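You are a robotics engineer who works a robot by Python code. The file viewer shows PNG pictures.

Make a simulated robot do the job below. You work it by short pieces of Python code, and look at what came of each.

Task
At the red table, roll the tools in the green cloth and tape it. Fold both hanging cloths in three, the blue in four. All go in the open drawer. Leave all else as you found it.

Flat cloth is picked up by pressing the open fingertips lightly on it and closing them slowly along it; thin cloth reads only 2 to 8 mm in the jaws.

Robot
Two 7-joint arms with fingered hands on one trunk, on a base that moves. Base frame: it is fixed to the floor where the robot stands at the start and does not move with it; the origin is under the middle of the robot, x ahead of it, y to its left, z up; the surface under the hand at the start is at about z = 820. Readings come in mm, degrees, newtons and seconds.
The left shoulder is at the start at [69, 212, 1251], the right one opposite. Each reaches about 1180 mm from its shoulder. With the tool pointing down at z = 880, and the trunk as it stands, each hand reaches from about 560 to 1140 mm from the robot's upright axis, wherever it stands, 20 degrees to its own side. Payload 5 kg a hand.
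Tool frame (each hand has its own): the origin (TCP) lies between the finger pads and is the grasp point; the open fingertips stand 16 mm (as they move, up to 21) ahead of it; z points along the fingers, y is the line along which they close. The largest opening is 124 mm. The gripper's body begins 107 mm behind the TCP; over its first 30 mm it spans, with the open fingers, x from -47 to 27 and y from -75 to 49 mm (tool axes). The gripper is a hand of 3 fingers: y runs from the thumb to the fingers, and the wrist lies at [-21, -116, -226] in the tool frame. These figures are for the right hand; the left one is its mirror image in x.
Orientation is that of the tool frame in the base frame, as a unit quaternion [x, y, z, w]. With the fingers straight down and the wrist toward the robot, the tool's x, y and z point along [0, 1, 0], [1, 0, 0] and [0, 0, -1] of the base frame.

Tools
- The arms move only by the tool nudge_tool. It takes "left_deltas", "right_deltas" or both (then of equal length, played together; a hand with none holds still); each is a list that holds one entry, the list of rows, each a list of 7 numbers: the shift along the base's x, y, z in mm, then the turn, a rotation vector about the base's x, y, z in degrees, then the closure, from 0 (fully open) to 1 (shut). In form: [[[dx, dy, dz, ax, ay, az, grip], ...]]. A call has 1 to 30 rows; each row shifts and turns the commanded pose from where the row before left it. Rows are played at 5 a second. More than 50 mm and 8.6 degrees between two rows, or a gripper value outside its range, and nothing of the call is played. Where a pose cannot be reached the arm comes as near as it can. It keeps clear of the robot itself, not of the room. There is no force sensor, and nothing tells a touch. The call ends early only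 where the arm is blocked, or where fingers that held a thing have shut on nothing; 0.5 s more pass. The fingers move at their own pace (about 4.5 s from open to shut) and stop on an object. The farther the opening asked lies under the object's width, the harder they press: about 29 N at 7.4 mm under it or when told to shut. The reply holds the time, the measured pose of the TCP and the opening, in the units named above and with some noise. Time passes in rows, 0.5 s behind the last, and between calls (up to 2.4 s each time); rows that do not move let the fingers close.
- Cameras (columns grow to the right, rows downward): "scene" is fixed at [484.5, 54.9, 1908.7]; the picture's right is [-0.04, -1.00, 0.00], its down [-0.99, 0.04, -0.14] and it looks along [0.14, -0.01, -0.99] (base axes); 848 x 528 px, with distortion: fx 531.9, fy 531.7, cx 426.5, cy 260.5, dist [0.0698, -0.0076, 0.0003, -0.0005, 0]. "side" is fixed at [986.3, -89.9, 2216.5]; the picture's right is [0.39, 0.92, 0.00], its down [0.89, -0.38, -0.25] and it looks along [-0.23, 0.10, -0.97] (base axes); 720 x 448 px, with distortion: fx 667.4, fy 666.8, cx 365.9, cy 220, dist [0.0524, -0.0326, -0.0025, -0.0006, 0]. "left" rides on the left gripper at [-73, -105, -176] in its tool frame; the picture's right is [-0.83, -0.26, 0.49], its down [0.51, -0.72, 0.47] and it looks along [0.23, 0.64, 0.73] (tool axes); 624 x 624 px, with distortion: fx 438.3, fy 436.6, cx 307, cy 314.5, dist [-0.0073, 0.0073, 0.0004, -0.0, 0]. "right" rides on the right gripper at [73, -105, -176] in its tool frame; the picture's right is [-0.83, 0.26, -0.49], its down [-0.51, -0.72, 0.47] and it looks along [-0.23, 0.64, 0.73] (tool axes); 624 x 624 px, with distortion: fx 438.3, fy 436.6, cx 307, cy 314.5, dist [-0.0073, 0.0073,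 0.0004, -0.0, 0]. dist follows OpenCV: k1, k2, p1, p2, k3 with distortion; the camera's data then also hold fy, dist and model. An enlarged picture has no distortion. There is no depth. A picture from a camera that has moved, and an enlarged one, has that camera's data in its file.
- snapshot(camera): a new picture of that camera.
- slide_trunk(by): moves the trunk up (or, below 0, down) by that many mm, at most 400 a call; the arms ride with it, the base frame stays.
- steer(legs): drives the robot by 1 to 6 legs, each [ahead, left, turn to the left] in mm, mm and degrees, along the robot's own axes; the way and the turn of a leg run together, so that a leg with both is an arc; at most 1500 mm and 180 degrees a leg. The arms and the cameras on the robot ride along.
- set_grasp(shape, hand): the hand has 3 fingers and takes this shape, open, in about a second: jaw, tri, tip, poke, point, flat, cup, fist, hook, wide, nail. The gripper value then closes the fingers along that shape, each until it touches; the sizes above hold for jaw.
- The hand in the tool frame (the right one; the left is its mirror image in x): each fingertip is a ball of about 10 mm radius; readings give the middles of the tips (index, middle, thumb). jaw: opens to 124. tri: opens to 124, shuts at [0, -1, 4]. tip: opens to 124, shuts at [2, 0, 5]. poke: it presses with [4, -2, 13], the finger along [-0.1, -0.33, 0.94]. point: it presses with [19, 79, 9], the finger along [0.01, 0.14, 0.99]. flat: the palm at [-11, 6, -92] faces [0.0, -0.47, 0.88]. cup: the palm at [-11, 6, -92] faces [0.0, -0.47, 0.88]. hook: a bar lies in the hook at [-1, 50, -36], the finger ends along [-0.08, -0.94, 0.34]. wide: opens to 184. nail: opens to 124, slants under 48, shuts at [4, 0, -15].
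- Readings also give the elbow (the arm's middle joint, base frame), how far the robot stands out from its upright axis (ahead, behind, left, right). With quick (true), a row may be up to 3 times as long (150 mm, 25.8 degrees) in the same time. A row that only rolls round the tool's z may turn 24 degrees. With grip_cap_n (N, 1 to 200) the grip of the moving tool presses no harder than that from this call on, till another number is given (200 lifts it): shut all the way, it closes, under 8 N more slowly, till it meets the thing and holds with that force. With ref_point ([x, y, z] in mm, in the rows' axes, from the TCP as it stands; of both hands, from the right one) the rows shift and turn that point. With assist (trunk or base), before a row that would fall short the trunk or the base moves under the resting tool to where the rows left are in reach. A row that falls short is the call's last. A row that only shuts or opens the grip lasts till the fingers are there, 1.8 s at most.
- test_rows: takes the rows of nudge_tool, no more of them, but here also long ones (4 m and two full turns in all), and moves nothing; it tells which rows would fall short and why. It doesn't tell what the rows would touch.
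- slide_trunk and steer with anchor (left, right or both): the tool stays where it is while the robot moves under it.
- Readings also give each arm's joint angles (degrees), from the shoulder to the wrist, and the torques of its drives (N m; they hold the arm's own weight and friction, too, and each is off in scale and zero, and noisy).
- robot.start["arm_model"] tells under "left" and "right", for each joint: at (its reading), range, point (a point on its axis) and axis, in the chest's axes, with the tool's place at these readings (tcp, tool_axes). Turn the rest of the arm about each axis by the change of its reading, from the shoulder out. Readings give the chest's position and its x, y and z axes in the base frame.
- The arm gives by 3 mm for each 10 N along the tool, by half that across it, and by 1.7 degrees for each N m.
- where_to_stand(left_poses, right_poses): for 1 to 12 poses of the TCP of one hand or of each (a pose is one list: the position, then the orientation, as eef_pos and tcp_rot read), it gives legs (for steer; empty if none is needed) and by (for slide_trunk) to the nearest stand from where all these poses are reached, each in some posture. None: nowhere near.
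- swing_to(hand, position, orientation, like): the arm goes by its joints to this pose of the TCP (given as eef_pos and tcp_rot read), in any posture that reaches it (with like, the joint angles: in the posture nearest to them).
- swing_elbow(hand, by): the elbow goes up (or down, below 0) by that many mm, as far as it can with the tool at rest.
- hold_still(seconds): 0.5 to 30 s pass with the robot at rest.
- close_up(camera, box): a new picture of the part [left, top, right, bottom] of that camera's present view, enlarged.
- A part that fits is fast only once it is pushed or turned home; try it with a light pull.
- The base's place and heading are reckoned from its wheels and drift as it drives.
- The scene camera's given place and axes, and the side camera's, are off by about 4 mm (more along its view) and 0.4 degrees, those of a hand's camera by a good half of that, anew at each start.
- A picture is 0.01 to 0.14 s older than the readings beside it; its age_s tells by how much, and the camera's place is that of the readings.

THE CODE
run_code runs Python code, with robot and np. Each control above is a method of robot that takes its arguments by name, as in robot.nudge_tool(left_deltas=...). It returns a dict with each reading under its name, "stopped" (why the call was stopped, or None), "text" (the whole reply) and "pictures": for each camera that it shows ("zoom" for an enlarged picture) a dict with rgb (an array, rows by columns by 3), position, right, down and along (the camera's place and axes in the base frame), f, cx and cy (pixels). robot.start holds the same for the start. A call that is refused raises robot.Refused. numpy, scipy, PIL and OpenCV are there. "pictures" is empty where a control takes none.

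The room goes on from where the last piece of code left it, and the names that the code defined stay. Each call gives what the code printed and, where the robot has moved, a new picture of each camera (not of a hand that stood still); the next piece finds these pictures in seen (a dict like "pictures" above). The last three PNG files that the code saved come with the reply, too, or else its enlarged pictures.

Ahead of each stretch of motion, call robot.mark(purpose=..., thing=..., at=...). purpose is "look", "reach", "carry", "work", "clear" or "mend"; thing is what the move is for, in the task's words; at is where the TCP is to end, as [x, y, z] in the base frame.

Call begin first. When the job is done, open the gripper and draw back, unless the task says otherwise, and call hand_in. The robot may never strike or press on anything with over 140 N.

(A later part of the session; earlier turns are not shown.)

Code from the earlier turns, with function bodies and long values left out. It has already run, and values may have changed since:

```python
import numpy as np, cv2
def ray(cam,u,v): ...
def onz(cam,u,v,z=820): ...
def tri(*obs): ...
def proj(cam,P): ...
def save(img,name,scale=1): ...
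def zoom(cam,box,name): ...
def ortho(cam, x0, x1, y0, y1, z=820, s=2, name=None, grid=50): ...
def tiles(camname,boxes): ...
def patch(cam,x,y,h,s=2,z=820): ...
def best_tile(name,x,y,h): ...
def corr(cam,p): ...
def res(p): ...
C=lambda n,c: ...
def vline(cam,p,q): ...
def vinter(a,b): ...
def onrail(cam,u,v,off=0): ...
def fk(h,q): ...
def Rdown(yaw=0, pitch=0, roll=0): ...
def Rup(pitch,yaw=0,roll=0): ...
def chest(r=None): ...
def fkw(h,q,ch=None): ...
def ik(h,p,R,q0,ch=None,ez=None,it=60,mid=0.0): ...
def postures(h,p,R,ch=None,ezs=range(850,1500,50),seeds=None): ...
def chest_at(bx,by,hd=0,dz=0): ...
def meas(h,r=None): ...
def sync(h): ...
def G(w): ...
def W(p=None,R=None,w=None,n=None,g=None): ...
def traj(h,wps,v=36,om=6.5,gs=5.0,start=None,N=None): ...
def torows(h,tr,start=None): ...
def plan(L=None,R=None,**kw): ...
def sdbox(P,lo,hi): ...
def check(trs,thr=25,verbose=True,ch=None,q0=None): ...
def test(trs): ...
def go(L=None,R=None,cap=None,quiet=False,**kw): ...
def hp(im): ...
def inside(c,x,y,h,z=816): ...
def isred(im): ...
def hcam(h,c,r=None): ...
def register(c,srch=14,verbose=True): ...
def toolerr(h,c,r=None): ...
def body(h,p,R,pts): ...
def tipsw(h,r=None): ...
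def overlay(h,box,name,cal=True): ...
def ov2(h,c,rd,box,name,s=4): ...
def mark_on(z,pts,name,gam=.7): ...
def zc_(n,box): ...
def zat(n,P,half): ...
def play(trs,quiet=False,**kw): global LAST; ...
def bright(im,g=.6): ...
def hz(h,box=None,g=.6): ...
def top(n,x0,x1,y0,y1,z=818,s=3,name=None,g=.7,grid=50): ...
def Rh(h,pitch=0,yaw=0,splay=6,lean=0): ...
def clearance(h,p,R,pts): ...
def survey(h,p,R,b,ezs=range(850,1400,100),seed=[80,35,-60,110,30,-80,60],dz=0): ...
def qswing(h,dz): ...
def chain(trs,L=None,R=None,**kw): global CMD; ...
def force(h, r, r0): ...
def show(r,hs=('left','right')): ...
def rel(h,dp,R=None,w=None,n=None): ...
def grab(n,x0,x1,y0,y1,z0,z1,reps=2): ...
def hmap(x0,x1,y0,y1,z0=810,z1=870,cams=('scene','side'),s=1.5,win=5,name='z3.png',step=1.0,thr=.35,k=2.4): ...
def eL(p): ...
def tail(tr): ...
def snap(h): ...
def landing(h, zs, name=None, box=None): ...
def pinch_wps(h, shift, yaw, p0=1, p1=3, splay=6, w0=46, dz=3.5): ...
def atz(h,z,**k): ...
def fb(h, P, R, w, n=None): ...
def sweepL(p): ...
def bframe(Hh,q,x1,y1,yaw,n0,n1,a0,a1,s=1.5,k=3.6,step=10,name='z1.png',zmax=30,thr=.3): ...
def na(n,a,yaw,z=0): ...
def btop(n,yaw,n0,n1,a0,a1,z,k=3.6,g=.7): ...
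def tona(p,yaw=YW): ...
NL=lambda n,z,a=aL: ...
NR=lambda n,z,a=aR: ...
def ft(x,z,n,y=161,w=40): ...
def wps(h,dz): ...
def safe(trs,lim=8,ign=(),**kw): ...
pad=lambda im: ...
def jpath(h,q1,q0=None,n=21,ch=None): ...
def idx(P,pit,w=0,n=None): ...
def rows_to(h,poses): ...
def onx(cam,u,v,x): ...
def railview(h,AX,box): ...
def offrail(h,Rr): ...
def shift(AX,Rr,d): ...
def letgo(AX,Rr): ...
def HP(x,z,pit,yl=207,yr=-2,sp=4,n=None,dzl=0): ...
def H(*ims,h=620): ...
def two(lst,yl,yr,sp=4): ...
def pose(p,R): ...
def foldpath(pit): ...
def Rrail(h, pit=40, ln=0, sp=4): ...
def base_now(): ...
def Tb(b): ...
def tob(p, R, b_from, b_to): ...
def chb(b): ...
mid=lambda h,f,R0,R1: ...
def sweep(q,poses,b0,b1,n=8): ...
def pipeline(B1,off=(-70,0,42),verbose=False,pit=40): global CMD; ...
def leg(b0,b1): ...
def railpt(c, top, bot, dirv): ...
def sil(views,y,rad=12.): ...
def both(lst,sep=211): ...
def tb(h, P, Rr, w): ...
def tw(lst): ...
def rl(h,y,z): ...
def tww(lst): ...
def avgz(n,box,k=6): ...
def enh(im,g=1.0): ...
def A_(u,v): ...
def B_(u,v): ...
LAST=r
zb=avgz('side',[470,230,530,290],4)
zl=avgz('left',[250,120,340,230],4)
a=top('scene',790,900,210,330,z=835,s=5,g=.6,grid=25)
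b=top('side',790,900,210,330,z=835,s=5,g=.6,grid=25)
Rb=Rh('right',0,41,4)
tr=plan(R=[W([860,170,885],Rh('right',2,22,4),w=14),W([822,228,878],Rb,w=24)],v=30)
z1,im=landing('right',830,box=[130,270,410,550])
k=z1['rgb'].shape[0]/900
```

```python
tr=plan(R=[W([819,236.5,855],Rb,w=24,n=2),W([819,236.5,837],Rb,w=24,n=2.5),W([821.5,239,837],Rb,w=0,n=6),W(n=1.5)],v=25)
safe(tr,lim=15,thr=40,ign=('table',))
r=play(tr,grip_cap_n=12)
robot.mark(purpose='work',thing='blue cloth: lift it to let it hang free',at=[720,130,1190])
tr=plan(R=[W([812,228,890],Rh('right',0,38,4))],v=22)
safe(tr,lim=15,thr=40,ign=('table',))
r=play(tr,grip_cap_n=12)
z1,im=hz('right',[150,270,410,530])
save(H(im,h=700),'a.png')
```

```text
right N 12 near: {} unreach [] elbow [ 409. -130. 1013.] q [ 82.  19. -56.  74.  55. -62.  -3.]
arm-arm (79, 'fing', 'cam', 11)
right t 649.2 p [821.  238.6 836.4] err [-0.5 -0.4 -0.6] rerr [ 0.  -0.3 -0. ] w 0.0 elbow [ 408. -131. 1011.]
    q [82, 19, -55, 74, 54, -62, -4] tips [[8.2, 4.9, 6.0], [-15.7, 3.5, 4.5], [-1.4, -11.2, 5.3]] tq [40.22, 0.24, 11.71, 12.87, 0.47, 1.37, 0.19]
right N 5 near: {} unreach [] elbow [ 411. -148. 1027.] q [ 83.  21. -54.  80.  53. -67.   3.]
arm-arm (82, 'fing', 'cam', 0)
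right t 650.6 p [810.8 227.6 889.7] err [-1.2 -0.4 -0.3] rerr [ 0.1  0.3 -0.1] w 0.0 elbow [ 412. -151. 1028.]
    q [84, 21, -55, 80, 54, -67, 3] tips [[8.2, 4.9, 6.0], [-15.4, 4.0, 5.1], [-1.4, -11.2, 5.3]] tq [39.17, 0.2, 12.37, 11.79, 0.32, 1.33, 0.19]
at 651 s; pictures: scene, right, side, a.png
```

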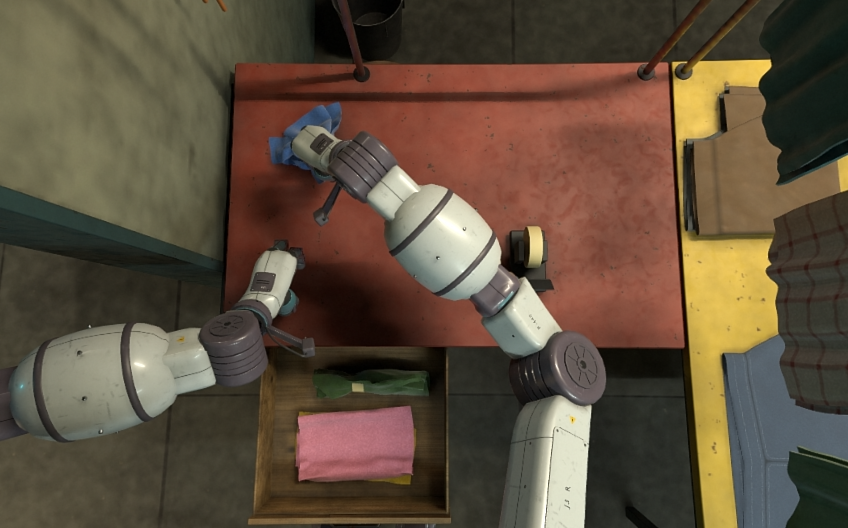

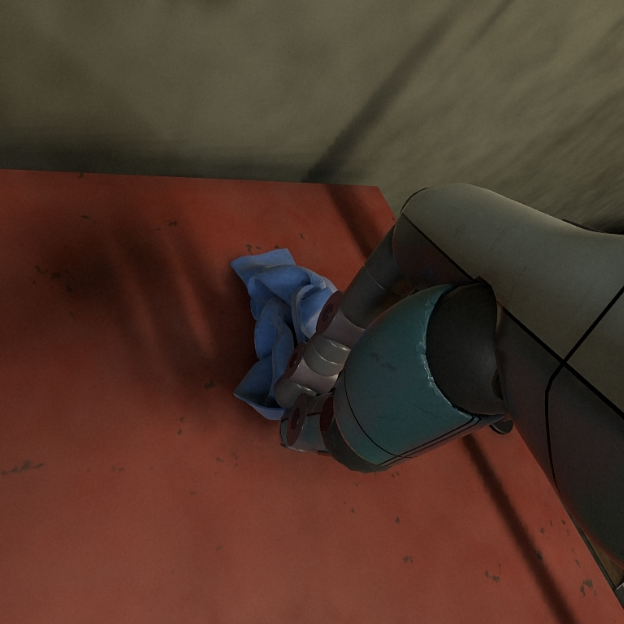

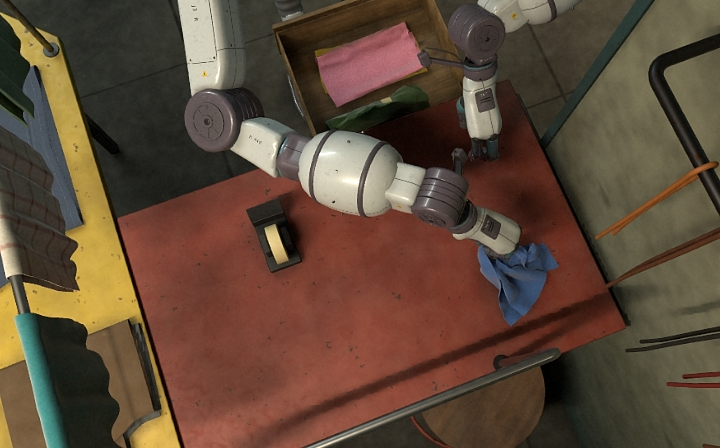

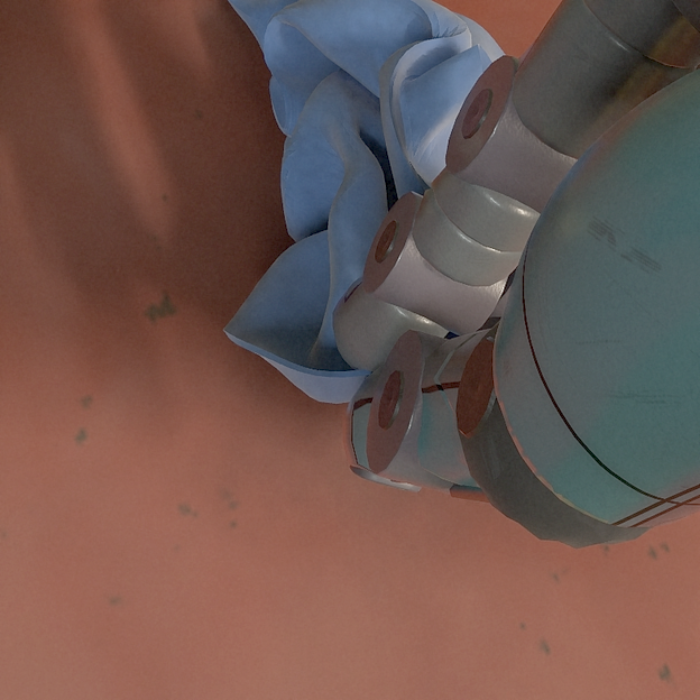

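```python
zl=avgz('left',[190,70,360,240],3)
zb=avgz('side',[460,225,570,330],3)
save(H(bright(zl['rgb'],.6),bright(zb['rgb'],.6)[:,100:620],h=700),'a.png')
```

```text
at 651 s; pictures: a.png
```

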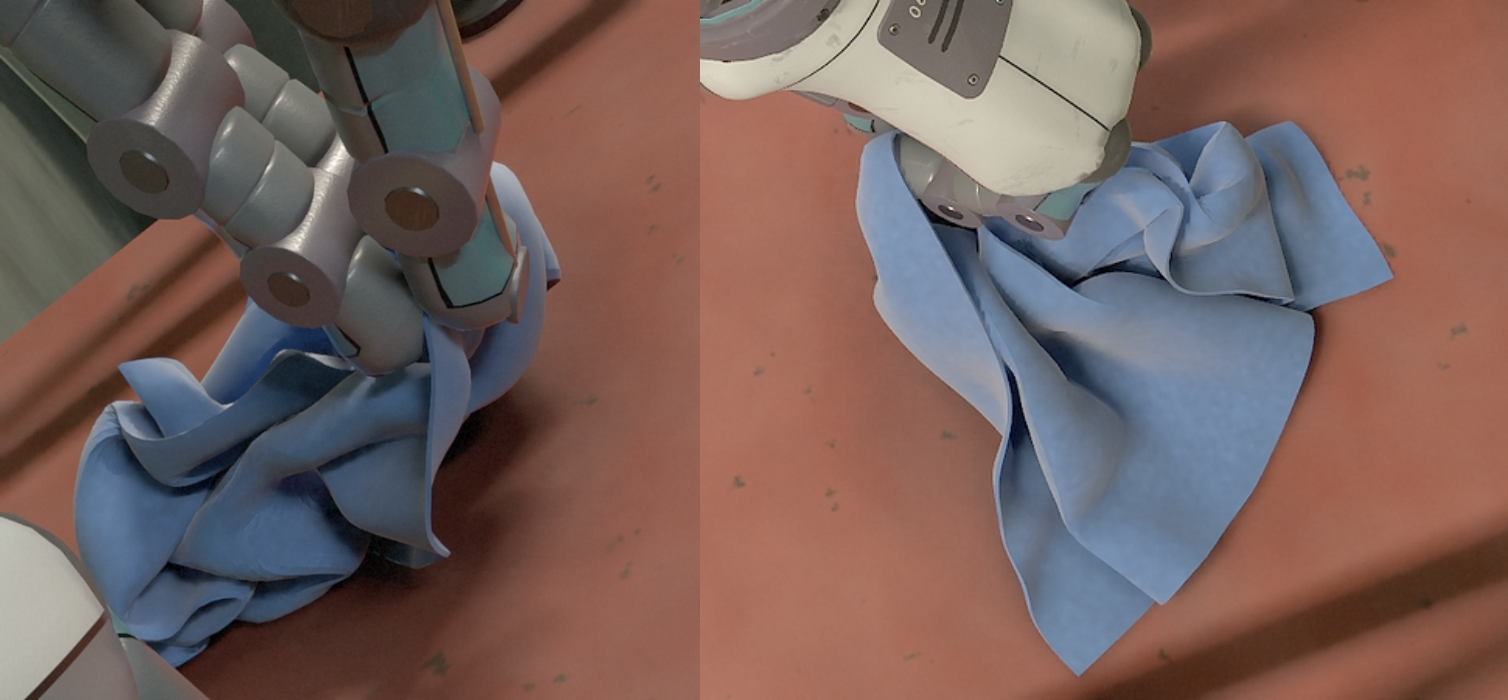

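```python
tr=plan(R=[W([800,195,1010],Rh('right',8,26,4)),W([770,120,1130],Rh('right',16,12,4)),W([760,80,1200],Rh('right',20,4,4))],v=36)
safe(tr,lim=20,thr=60)
r=play(tr,grip_cap_n=12)
```

```text
right N 12 near: {} unreach [] elbow [ 390. -267. 1112.] q [ 92.  36. -42. 112.  36. -88.  41.]
arm-arm (101, 'palm', 'cam', 0)
right t 653.7 p [ 759.3   79.5 1199. ] err [-0.7 -0.5 -1. ] rerr [-0.   0.1  0.1] w 0.0 elbow [ 390. -265. 1109.]
    q [91, 36, -41, 112, 36, -88, 40] tips [[8.2, 4.9, 6.0], [-15.4, 4.0, 5.1], [-1.4, -11.2, 5.3]] tq [35.21, 5.98, 14.08, 6.12, -1.04, 1.46, 0.23]
at 654 s; pictures: scene, right, side
```

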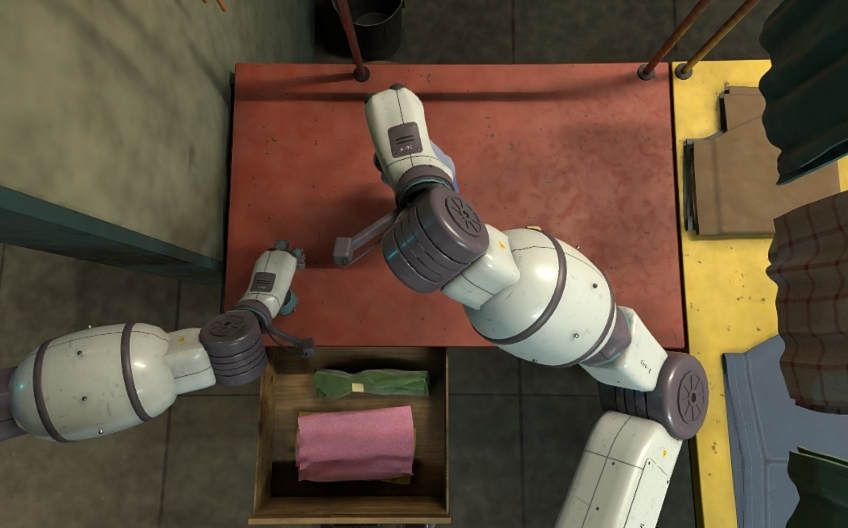

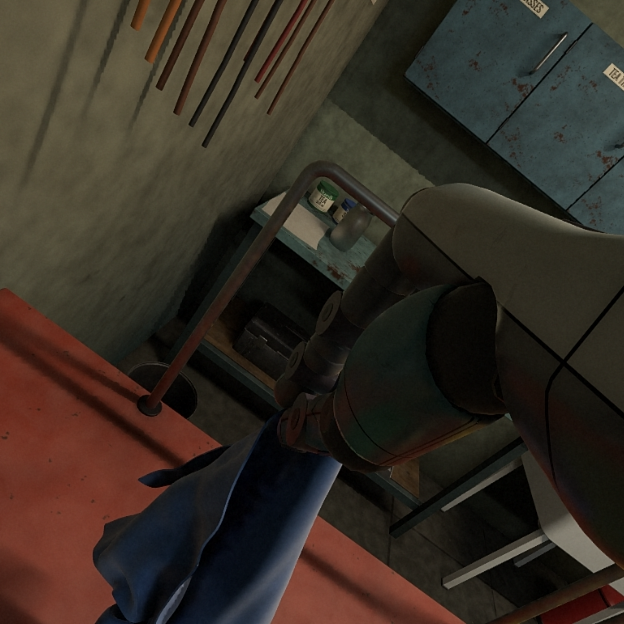

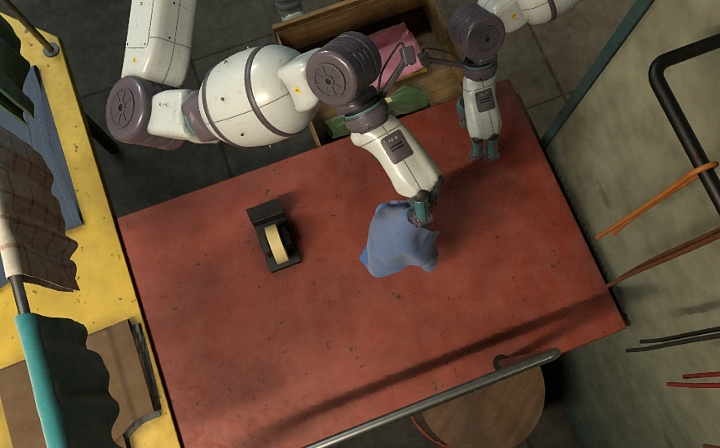

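```python
l=snap('left');zb=avgz('side',[340,180,460,300],2);rr=zc_('right',[60,380,304,624])
save(H(bright(l['rgb'],.6),bright(rr['rgb'],.5),h=700),'a.png');save(bright(zb['rgb'],.7),'b.png',1.5)
```

```text
at 656 s; pictures: a.png, b.png
```

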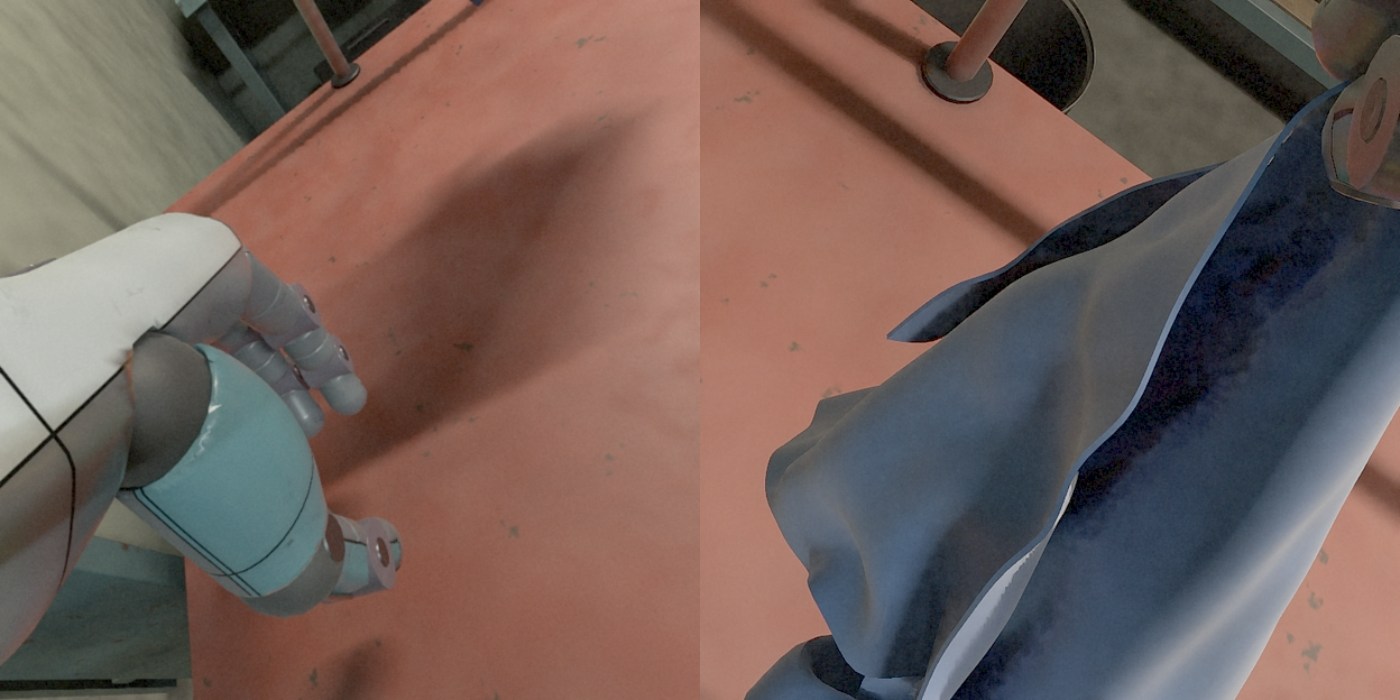

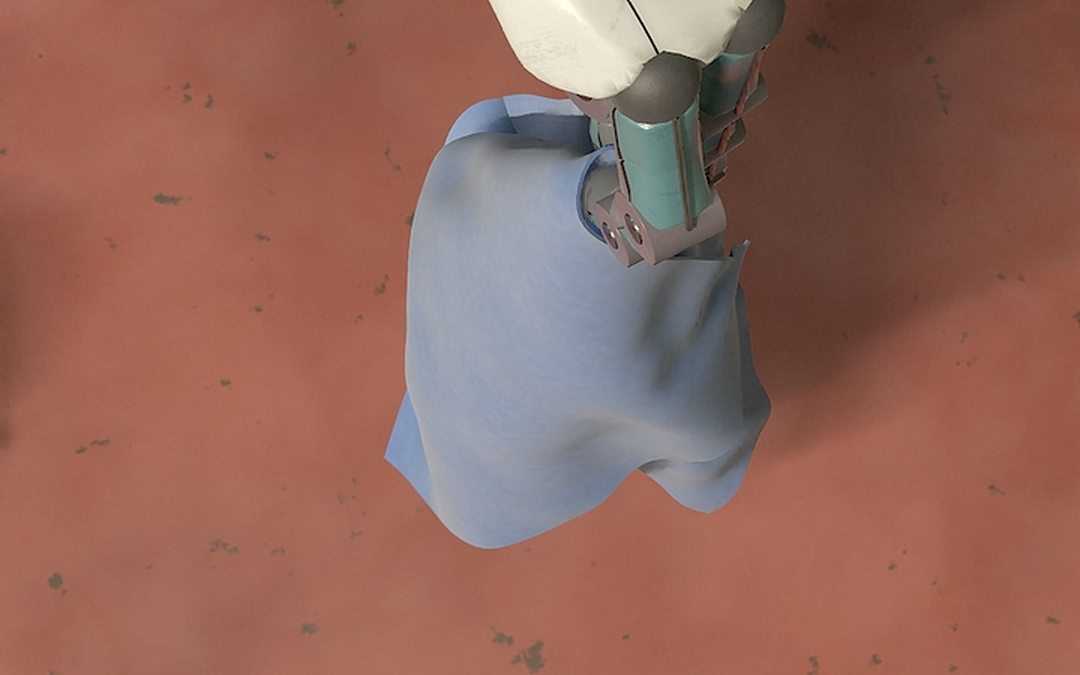

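```python
def told(c,off): 
    c=dict(c);c['position']=np.array(c['position'])+np.array(off);return c
OT=np.array([-1,-15,3.])
zbt=told(zb,OT)
k=624/700
print('corner',tri((rr,(890-700)*k,338*k),(zbt,748/1.5,241/1.5)))
c=hcam('left',l)
print('lowest',tri((c,478*k,3*k),(zbt,385/1.5,458/1.5)))
zs=zc_('side',[405,205,450,250]);r2=zc_('right',[120,420,240,540]);s2=zc_('scene',[370,130,470,200])
save(H(bright(zs['rgb'],.6),bright(r2['rgb'],.45),h=560),'a.png');save(bright(s2['rgb'],.6),'b.png')
```

```text
corner (array([ 765. ,  120.6, 1050.8]), [0.9, 0.9])
lowest (array([782.5,  55.5, 902.4]), [61.8, 61.8])
at 656 s; pictures: a.png, b.png
```

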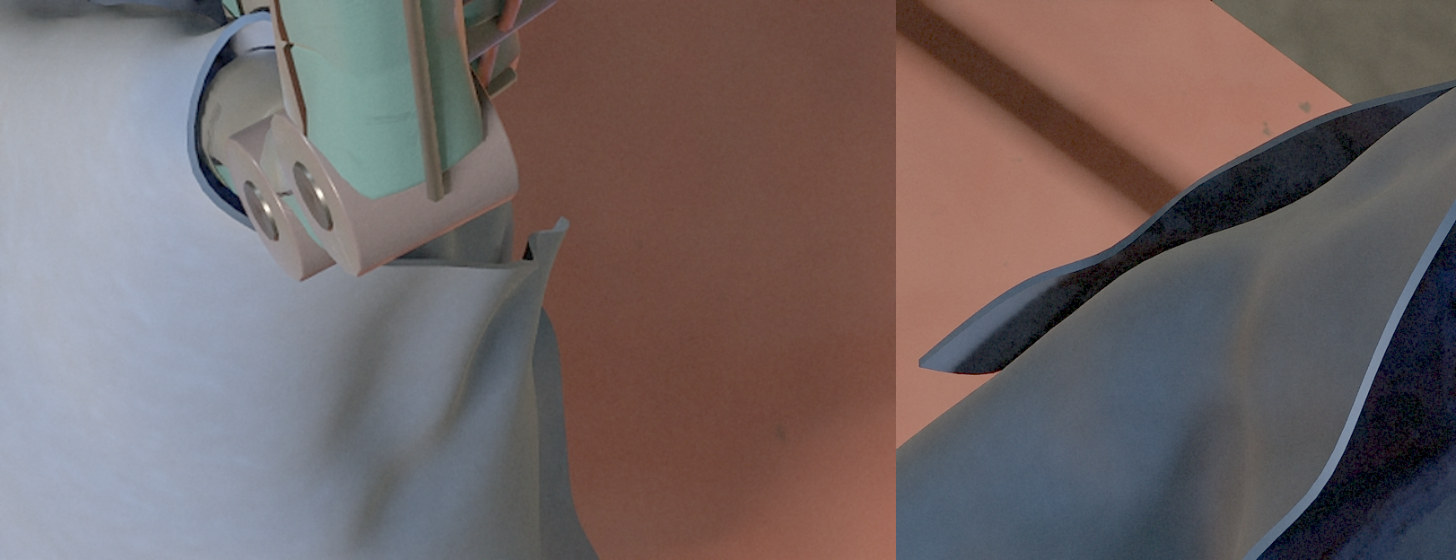

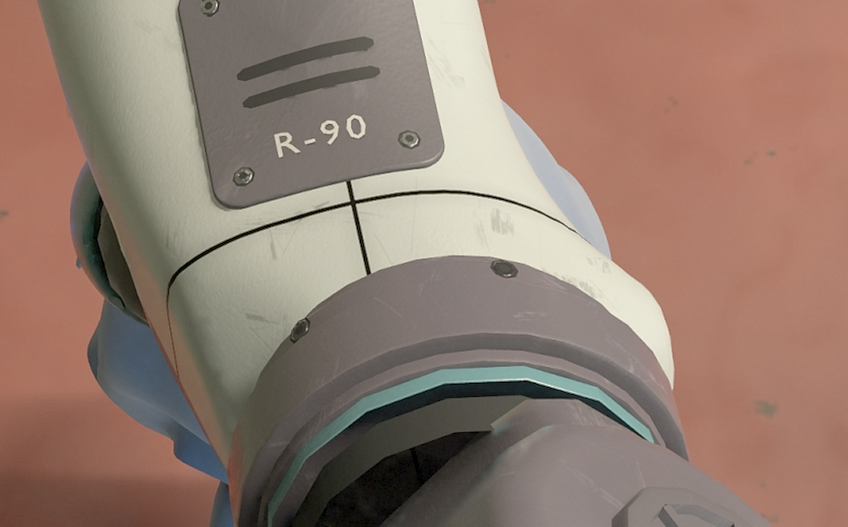

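```python
def camat(h,p,R):
    sx=1 if h=='right' else -1
    pos=np.array(p)+R@np.array([73*sx,-105,-176.])
    rt=np.array([-.83,.26,-.49]) if h=='right' else np.array([-.83,-.26,.49]);dn=np.array([-.51*sx,-.72,.47]);al=np.array([-.23*sx,.64,.73])
    def pr(P):
        d=np.array(P)-pos;z=d@(R@al);return np.round([307+438*d@(R@rt)/z,314+437*d@(R@dn)/z,z])
    return pr
for ln in (-60,60):
    print(ln,Rh('left',0,0,0,ln)[:,2].round(2))
Pc=np.array([765,120.6,1051])
for ln,pit,yaw in ((60,0,0),(65,0,15),(65,0,25)):
  Rl=Rh('left',pit,yaw,0,ln)
  for back in (60,100):
    p=Pc-back*Rl[:,2];pr=camat('left',p,Rl)
    print(ln,pit,yaw,back,p.round(),pr(Pc),pr([760,80,1190]),pr([780,40,850]))
    q,ep,er,pts=ik('left',p,Rl,LAST['left_joint angles'])
    print('    ',q.round(),pts[3].round(),clearance('left',p,Rl,pts))
```

```text
-60 [ 0.    0.87 -0.5 ]
60 [ 0.   -0.87 -0.5 ]
60 0 0 60 [ 765.  173. 1081.] [354. 438. 256.] [596. 288. 196.] [303. 532. 421.]
     [107.  45. -87. 101.  64. -23.  92.] [ 379.  729. 1197.] {'wall': -28}
60 0 0 100 [ 765.  207. 1101.] [380. 454. 285.] [596. 328. 225.] [322. 536. 450.]
     [109.  48. -88. 102.  72. -22.  85.] [ 362.  750. 1216.] {'wall': -24}
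65 0 15 60 [ 751.  173. 1076.] [354. 438. 256.] [615. 313. 196.] [290. 561. 402.]
     [ 96.  45. -78. 111.  26. -37. 129.] [ 361.  732. 1137.] {'wall': 22}
65 0 15 100 [ 742.  208. 1093.] [380. 454. 285.] [613. 350. 225.] [311. 563. 431.]
     [ 98.  50. -78. 113.  29. -35. 128.] [ 340.  760. 1156.] {'wall': 36}
65 0 25 60 [ 742.  170. 1076.] [354. 438. 256.] [622. 322. 190.] [292. 578. 392.]
     [ 95.  43. -78. 116.  15. -51. 141.] [ 369.  720. 1129.] {}
65 0 25 100 [ 727.  203. 1093.] [380. 454. 285.] [619. 359. 219.] [313. 579. 421.]
     [ 97.  48. -78. 119.  18. -50. 141.] [ 348.  750. 1147.] {}
at 656 s; pictures: none, as the robot has not moved
```

```python
Rl=Rh('left',0,20,0,65);p=Pc-90*Rl[:,2]
robot.mark(purpose='reach',thing='blue cloth: hanging corner',at=[765,121,1055])
tr=plan(L=[W([660,270,990],Rh('left',0,10,2,33),w=46),W(p,Rl,w=42)],v=36)
safe(tr,lim=20,thr=60)
r=play(tr,grip_cap_n=12)
l=snap('left');l2=zc_('left',[290,300,560,570])
save(H(bright(l['rgb'],.55),bright(l2['rgb'],.55),h=740),'a.png')
```

```text
left N 13 near: {'wall': (46, 'fore', 12)} unreach [] elbow [ 347.  749. 1144.] q [ 96.  48. -77. 116.  22. -43. 135.]
arm-arm (138, 'cam', 'cam', 12)
left t 659.5 p [ 737.8  197.5 1089.2] err [0.7 0.3 0.2] rerr [ 0.2 -0.  -0.3] w 42.9 elbow [ 347.  749. 1144.]
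    q [96, 48, -77, 116, 22, -42, 134] tips [[-7.7, 31.1, 4.9], [16.1, 30.9, 4.7], [-0.2, -31.8, 3.9]] tq [45.67, 4.97, 15.16, 4.27, -0.73, 0.71, -0.46]
at 659 s; pictures: scene, left, side, a.png
```

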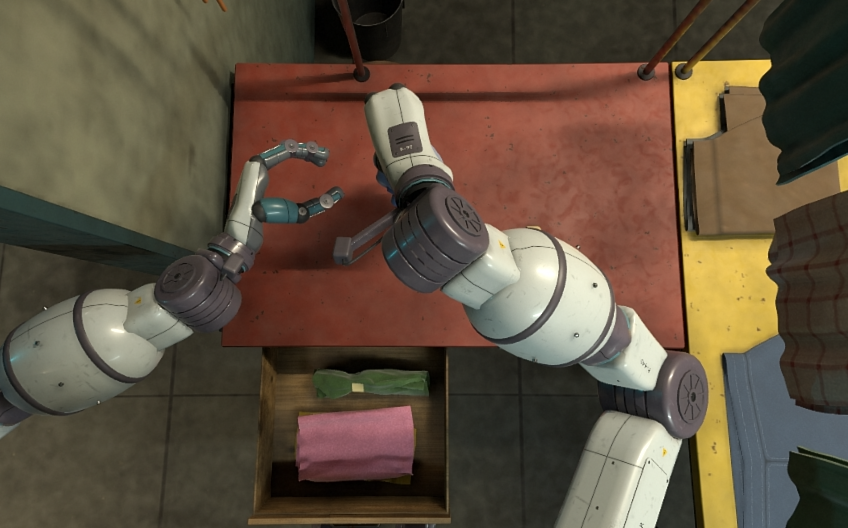

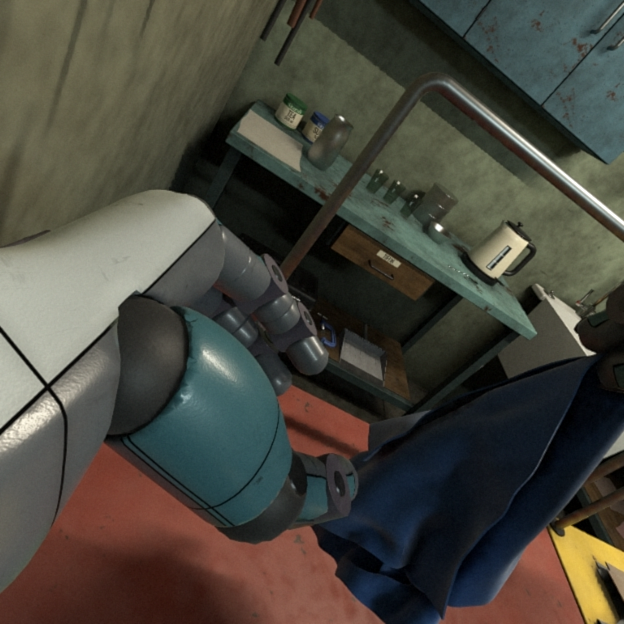

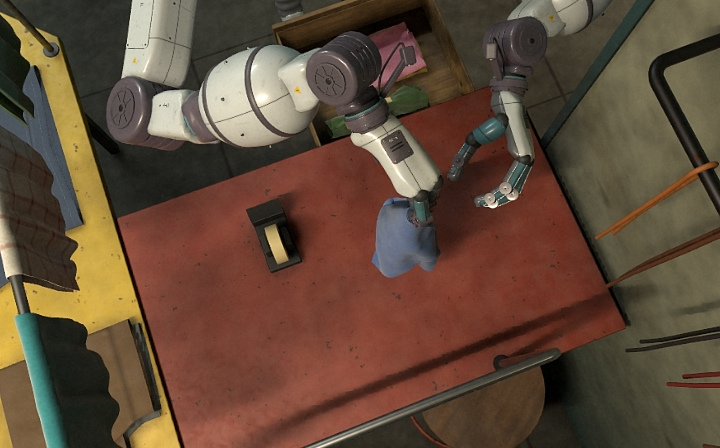

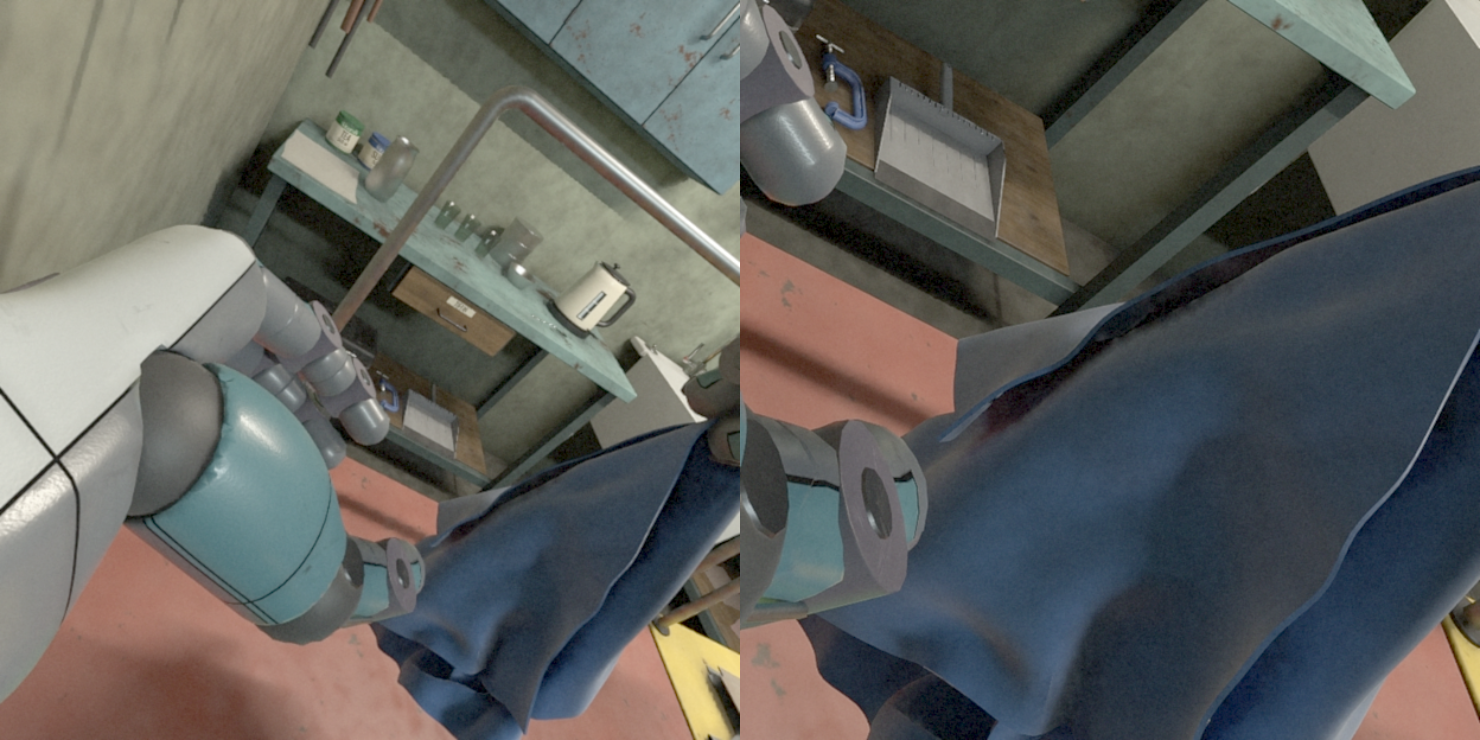

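```python
l2=avgz('left',[330,380,470,520],4);r2=avgz('right',[100,420,260,580],4);zs=avgz('side',[405,205,450,250],2)
save(H(bright(l2['rgb'].astype(np.uint8),.42),bright(r2['rgb'].astype(np.uint8),.42),h=624),'a.png');save(bright(zs['rgb'].astype(np.uint8),.6),'b.png')
```

```text
at 659 s; pictures: a.png, b.png
```

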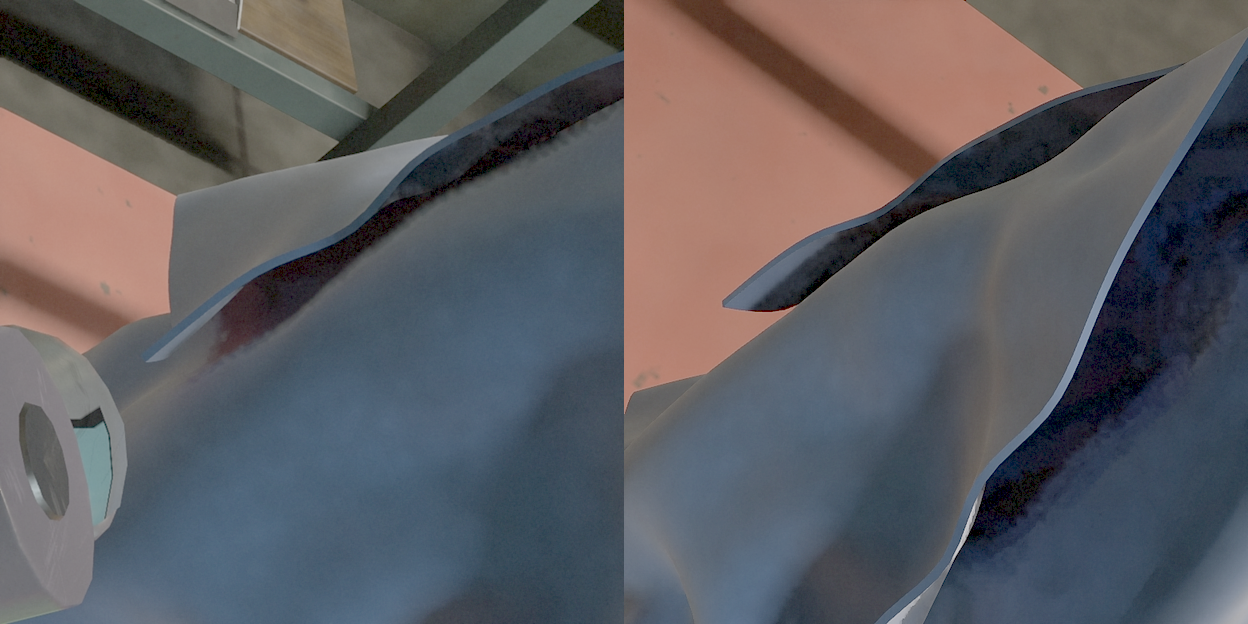

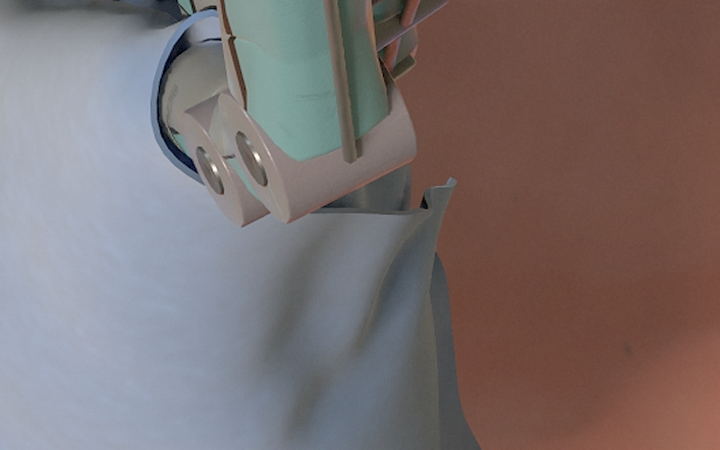

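```python
zst=told(zs,OT)
P={}
for nm,a,b in (('tip',(147,359),(99,303)),('h1',(262,268),(181,240)),('h2',(350,230),(256,212)),('h3',(430,150),(331,152)),('ch1',(1e9,0),(0,0))):
    if a[0]<1e8:P[nm]=tri((l2,*a),(r2,*b));print(nm,P[nm])
print('tip3',tri((l2,147,359),(r2,99,303),(zst,455,180)))
# lower hem: left-cam silhouette against side-cam silhouette
for a in ((168,322),(170,280),(175,195)):
    best=min([(tri((l2,*a),(zst,u,v))[1][0],tri((l2,*a),(zst,u,v))[0].round().tolist(),(u,v)) for u,v in zip(np.interp(np.arange(185,450,3),[180,215,255,320,450],[455,444,434,431,440]),np.arange(185,450,3))])
    print(a,best)
# flute silhouette: rays
for cam,nm,uvs in ((l2,'L',[(130,420),(215,365),(300,300),(400,240),(520,165)]),(r2,'R',[(20,432),(90,372),(175,305),(290,215),(400,175)])):
    for uv in uvs:
        print(nm,uv,[onz(cam,*uv,zz).round().tolist() for zz in(1030,1060,1090)])
```

```text
tip (array([ 775.8,  119. , 1029.9]), [1.6, 1.6])
h1 (array([ 779.6,  114.5, 1052.6]), [0.9, 0.9])
h2 (array([ 782.8,  107. , 1064.5]), [1.4, 1.4])
h3 (array([ 789.6,  102.8, 1079.2]), [1.3, 1.3])
tip3 (array([ 766.6,  123.1, 1040.6]), [4.0, 4.9, 3.0])
(168, 322) (0.0, [787.0, 110.0, 1025.0], (np.float64(432.66153846153844), np.int64(344)))
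(170, 280) (0.0, [799.0, 106.0, 1022.0], (np.float64(437.4384615384615), np.int64(413)))
(175, 195) (3.9, [808.0, 105.0, 1028.0], (np.float64(439.9307692307692), np.int64(449)))
L (130, 420) [[762.0, 124.0, 1030.0], [737.0, 148.0, 1060.0], [712.0, 173.0, 1090.0]]
L (215, 365) [[778.0, 106.0, 1030.0], [751.0, 133.0, 1060.0], [723.0, 160.0, 1090.0]]
L (300, 300) [[798.0, 85.0, 1030.0], [768.0, 115.0, 1060.0], [738.0, 146.0, 1090.0]]
L (400, 240) [[823.0, 57.0, 1030.0], [789.0, 92.0, 1060.0], [755.0, 127.0, 1090.0]]
L (520, 165) [[859.0, 16.0, 1030.0], [820.0, 57.0, 1060.0], [780.0, 98.0, 1090.0]]
R (20, 432) [[752.0, 118.0, 1030.0], [736.0, 120.0, 1060.0], [720.0, 121.0, 1090.0]]
R (90, 372) [[766.0, 114.0, 1030.0], [749.0, 116.0, 1060.0], [731.0, 118.0, 1090.0]]
R (175, 305) [[785.0, 108.0, 1030.0], [765.0, 110.0, 1060.0], [746.0, 113.0, 1090.0]]
R (290, 215) [[813.0, 98.0, 1030.0], [791.0, 102.0, 1060.0], [769.0, 105.0, 1090.0]]
R (400, 175) [[835.0, 83.0, 1030.0], [811.0, 87.0, 1060.0], [786.0, 92.0, 1090.0]]
at 659 s; pictures: none, as the robot has not moved
```

```python
Rl=Rh('left',0,36,0,65);Pc=np.array([786,113,1042.])
p=Pc-60*Rl[:,2]+6*Rl[:,1]
tr=plan(L=[W(p,Rl,w=36,n=9)],R=[W([760,80,1200],Rh('right',20,-24,4),n=9)],v=36)
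safe(tr,lim=20,thr=60)
r=play(tr,grip_cap_n=12)
```

```text
left N 9 near: {'wall': (47, 'fore', 0)} unreach [] elbow [ 388.  679. 1097.] q [ 92.  37. -75. 115.   8. -65. 146.]
right N 9 near: {} unreach [] elbow [ 430. -207. 1124.] q [  96.   28.  -48.  109.   18. -110.   59.]
arm-arm (82, 'cam', 'cam', 6)
left t 661.7 p [ 759.3  160.9 1066.7] err [ 0.4  0.4 -0.7] rerr [ 0.1  0.  -0.1] w 35.9 elbow [ 388.  679. 1096.]
    q [92, 37, -75, 115, 8, -65, 145] tips [[-8.0, 27.0, 5.3], [16.2, 27.9, 5.4], [0.0, -28.8, 4.6]] tq [47.85, 2.36, 14.01, 5.54, -1.23, 0.51, -0.5]
right t 661.7 p [ 759.6   80.1 1199.1] err [-0.4  0.1 -0.9] rerr [ 0.2 -0.1 -0.1] w 0.0 elbow [ 429. -208. 1125.]
    q [95, 28, -48, 109, 18, -110, 59] tips [[8.2, 4.9, 6.0], [-15.4, 4.0, 5.1], [-1.4, -11.2, 5.3]] tq [36.39, 2.94, 12.97, 5.48, -1.48, 1.13, 0.22]
at 662 s; pictures: scene, right, left, side
```

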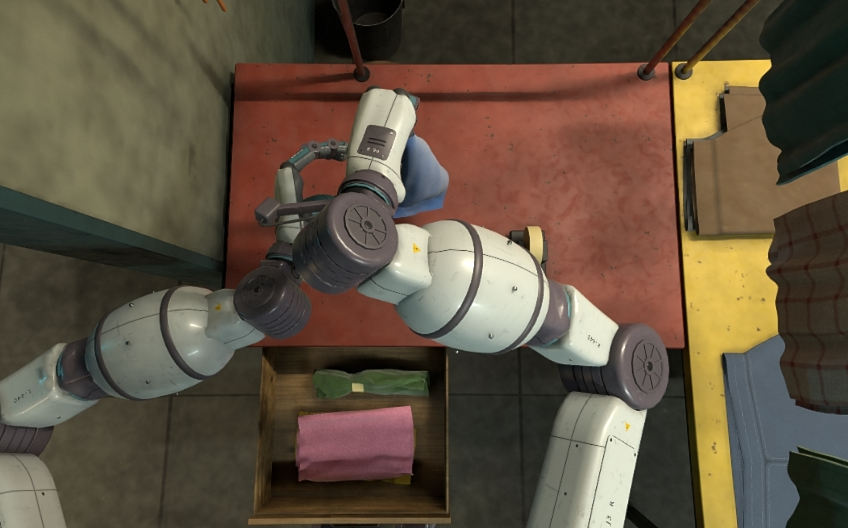

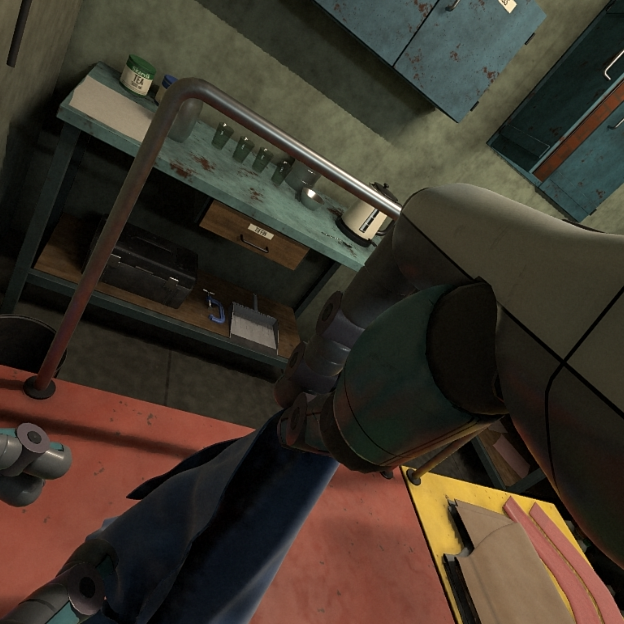

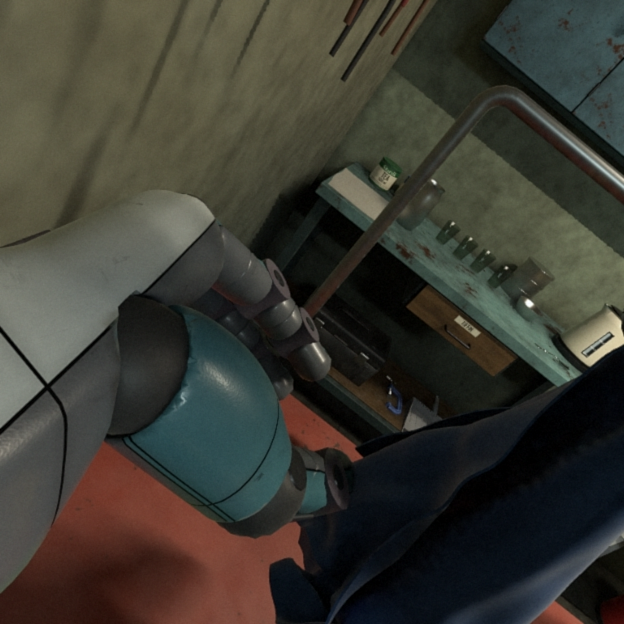

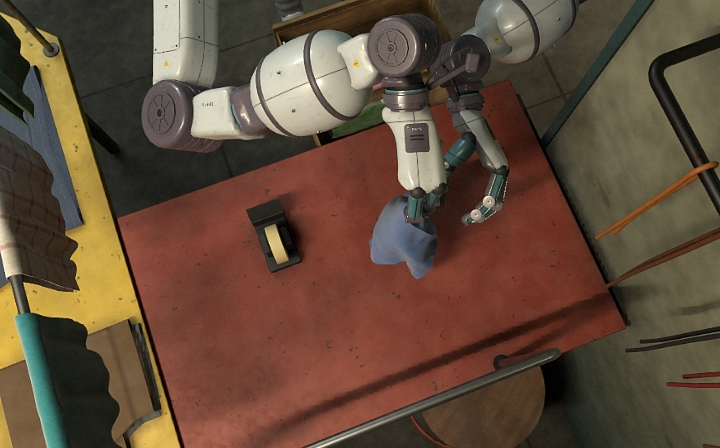

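```python
l2=avgz('left',[290,350,450,510],3);r2=avgz('right',[100,420,260,580],3);zs=avgz('side',[405,195,465,255],2)
save(H(bright(l2['rgb'].astype(np.uint8),.42),bright(r2['rgb'].astype(np.uint8),.42),h=624),'a.png');save(bright(zs['rgb'].astype(np.uint8),.6),'b.png')
```

```text
at 662 s; pictures: a.png, b.png
```

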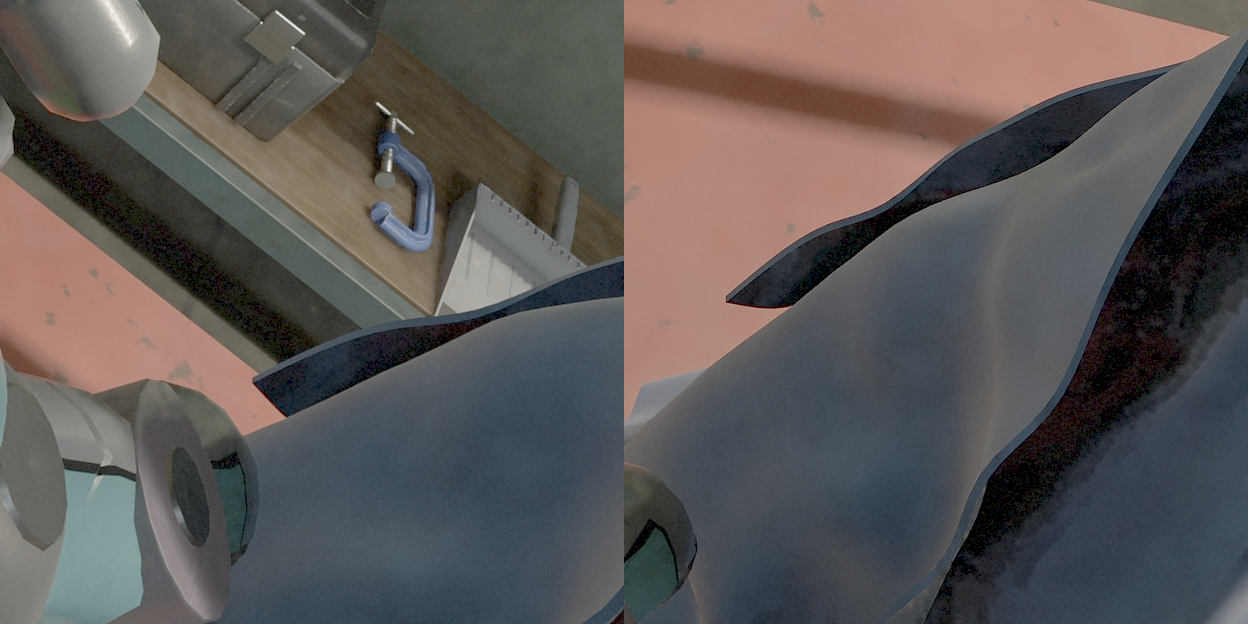

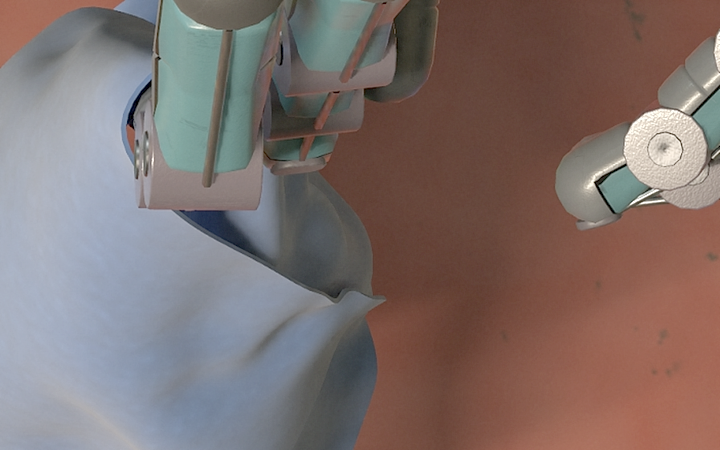

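```python
T=tipsw('left');print(T)
r3=zc_('right',[0,410,110,520]);im=bright(r3['rgb'],.6).copy();im2=bright(zs['rgb'].astype(np.uint8),.6).copy();zst=told(zs,OT)
for t in T:
    for cam,i in((r3,im),(zst,im2)):
        u=proj(cam,t)[0];d=np.linalg.norm(t-cam['position']);cv2.circle(i,(int(u[0]),int(u[1])),int(cam['f']*10/d),(255,255,0),1)
save(H(im,im2,h=560),'a.png')
pl,Rl_=meas('left')
for nm,args in (('LR',((l2,254,381),(r2,103,299))),('LS',((l2,254,381),(zst,385,300))),('RS',((r2,103,299),(zst,385,300)))):
    X,e=tri(*args);print(nm,X,e,((X-pl)@Rl_).round(1))
```

```text
[[ 785.97758158  170.07704099 1071.71782422]
 [ 780.76509324  178.84800951 1049.75512683]
 [ 738.40074249  140.65268906 1064.73342048]]
LR [ 798.5  109.5 1027.3] [4.2, 4.2] [ 8.3  1.6 75.2]
LS [ 785.4  118.2 1038.7] [1.8, 1.8] [ 4.2 -3.9 57.1]
RS [ 785.9  113.6 1050. ] [1.0, 1.0] [-7.7 -6.2 55.9]
at 662 s; pictures: a.png
```

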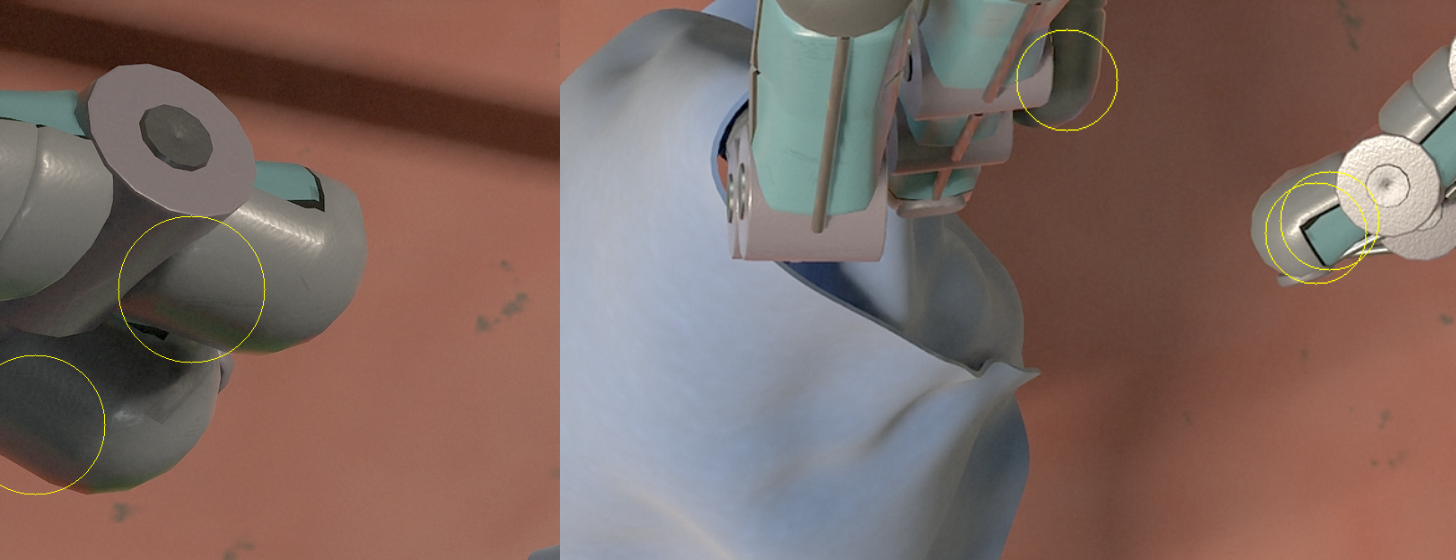

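```python
OT=np.array([-1,-12,3.])
p=pl+Rl_@np.array([-9,3,65.])
tr=plan(L=[W(pl+Rl_@np.array([-6,5,30.]),Rl,w=28,n=2.5),W(p,Rl,w=24,n=3.5)],v=20)
safe(tr,lim=20,thr=60)
r=play(tr,grip_cap_n=12)
l2=zc_('left',[250,320,430,500]);r2=zc_('right',[60,400,260,600]);zs=zc_('side',[405,195,465,255])
save(H(bright(l2['rgb'],.42),bright(r2['rgb'],.42),h=624),'a.png');save(bright(zs['rgb'],.6),'b.png')
```

```text
left N 6 near: {'wall': (57, 'fore', 3)} unreach [] elbow [ 415.  626. 1084.] q [ 92.  30. -76. 106.   6. -63. 146.]
arm-arm (65, 'cam', 'thumb', 5)
left t 664.1 p [ 799.1  112.2 1047.3] err [ 0.6  0.3 -0. ] rerr [ 0.2 -0.1 -0.2] w 23.9 elbow [ 415.  626. 1084.]
    q [92, 30, -76, 106, 6, -63, 145] tips [[-8.0, 22.0, 5.6], [15.0, 21.0, 4.9], [0.6, -23.3, 4.1]] tq [51.12, 1.49, 14.06, 5.89, -1.03, 0.56, -0.44]
at 664 s; pictures: scene, left, side, a.png, b.png
```

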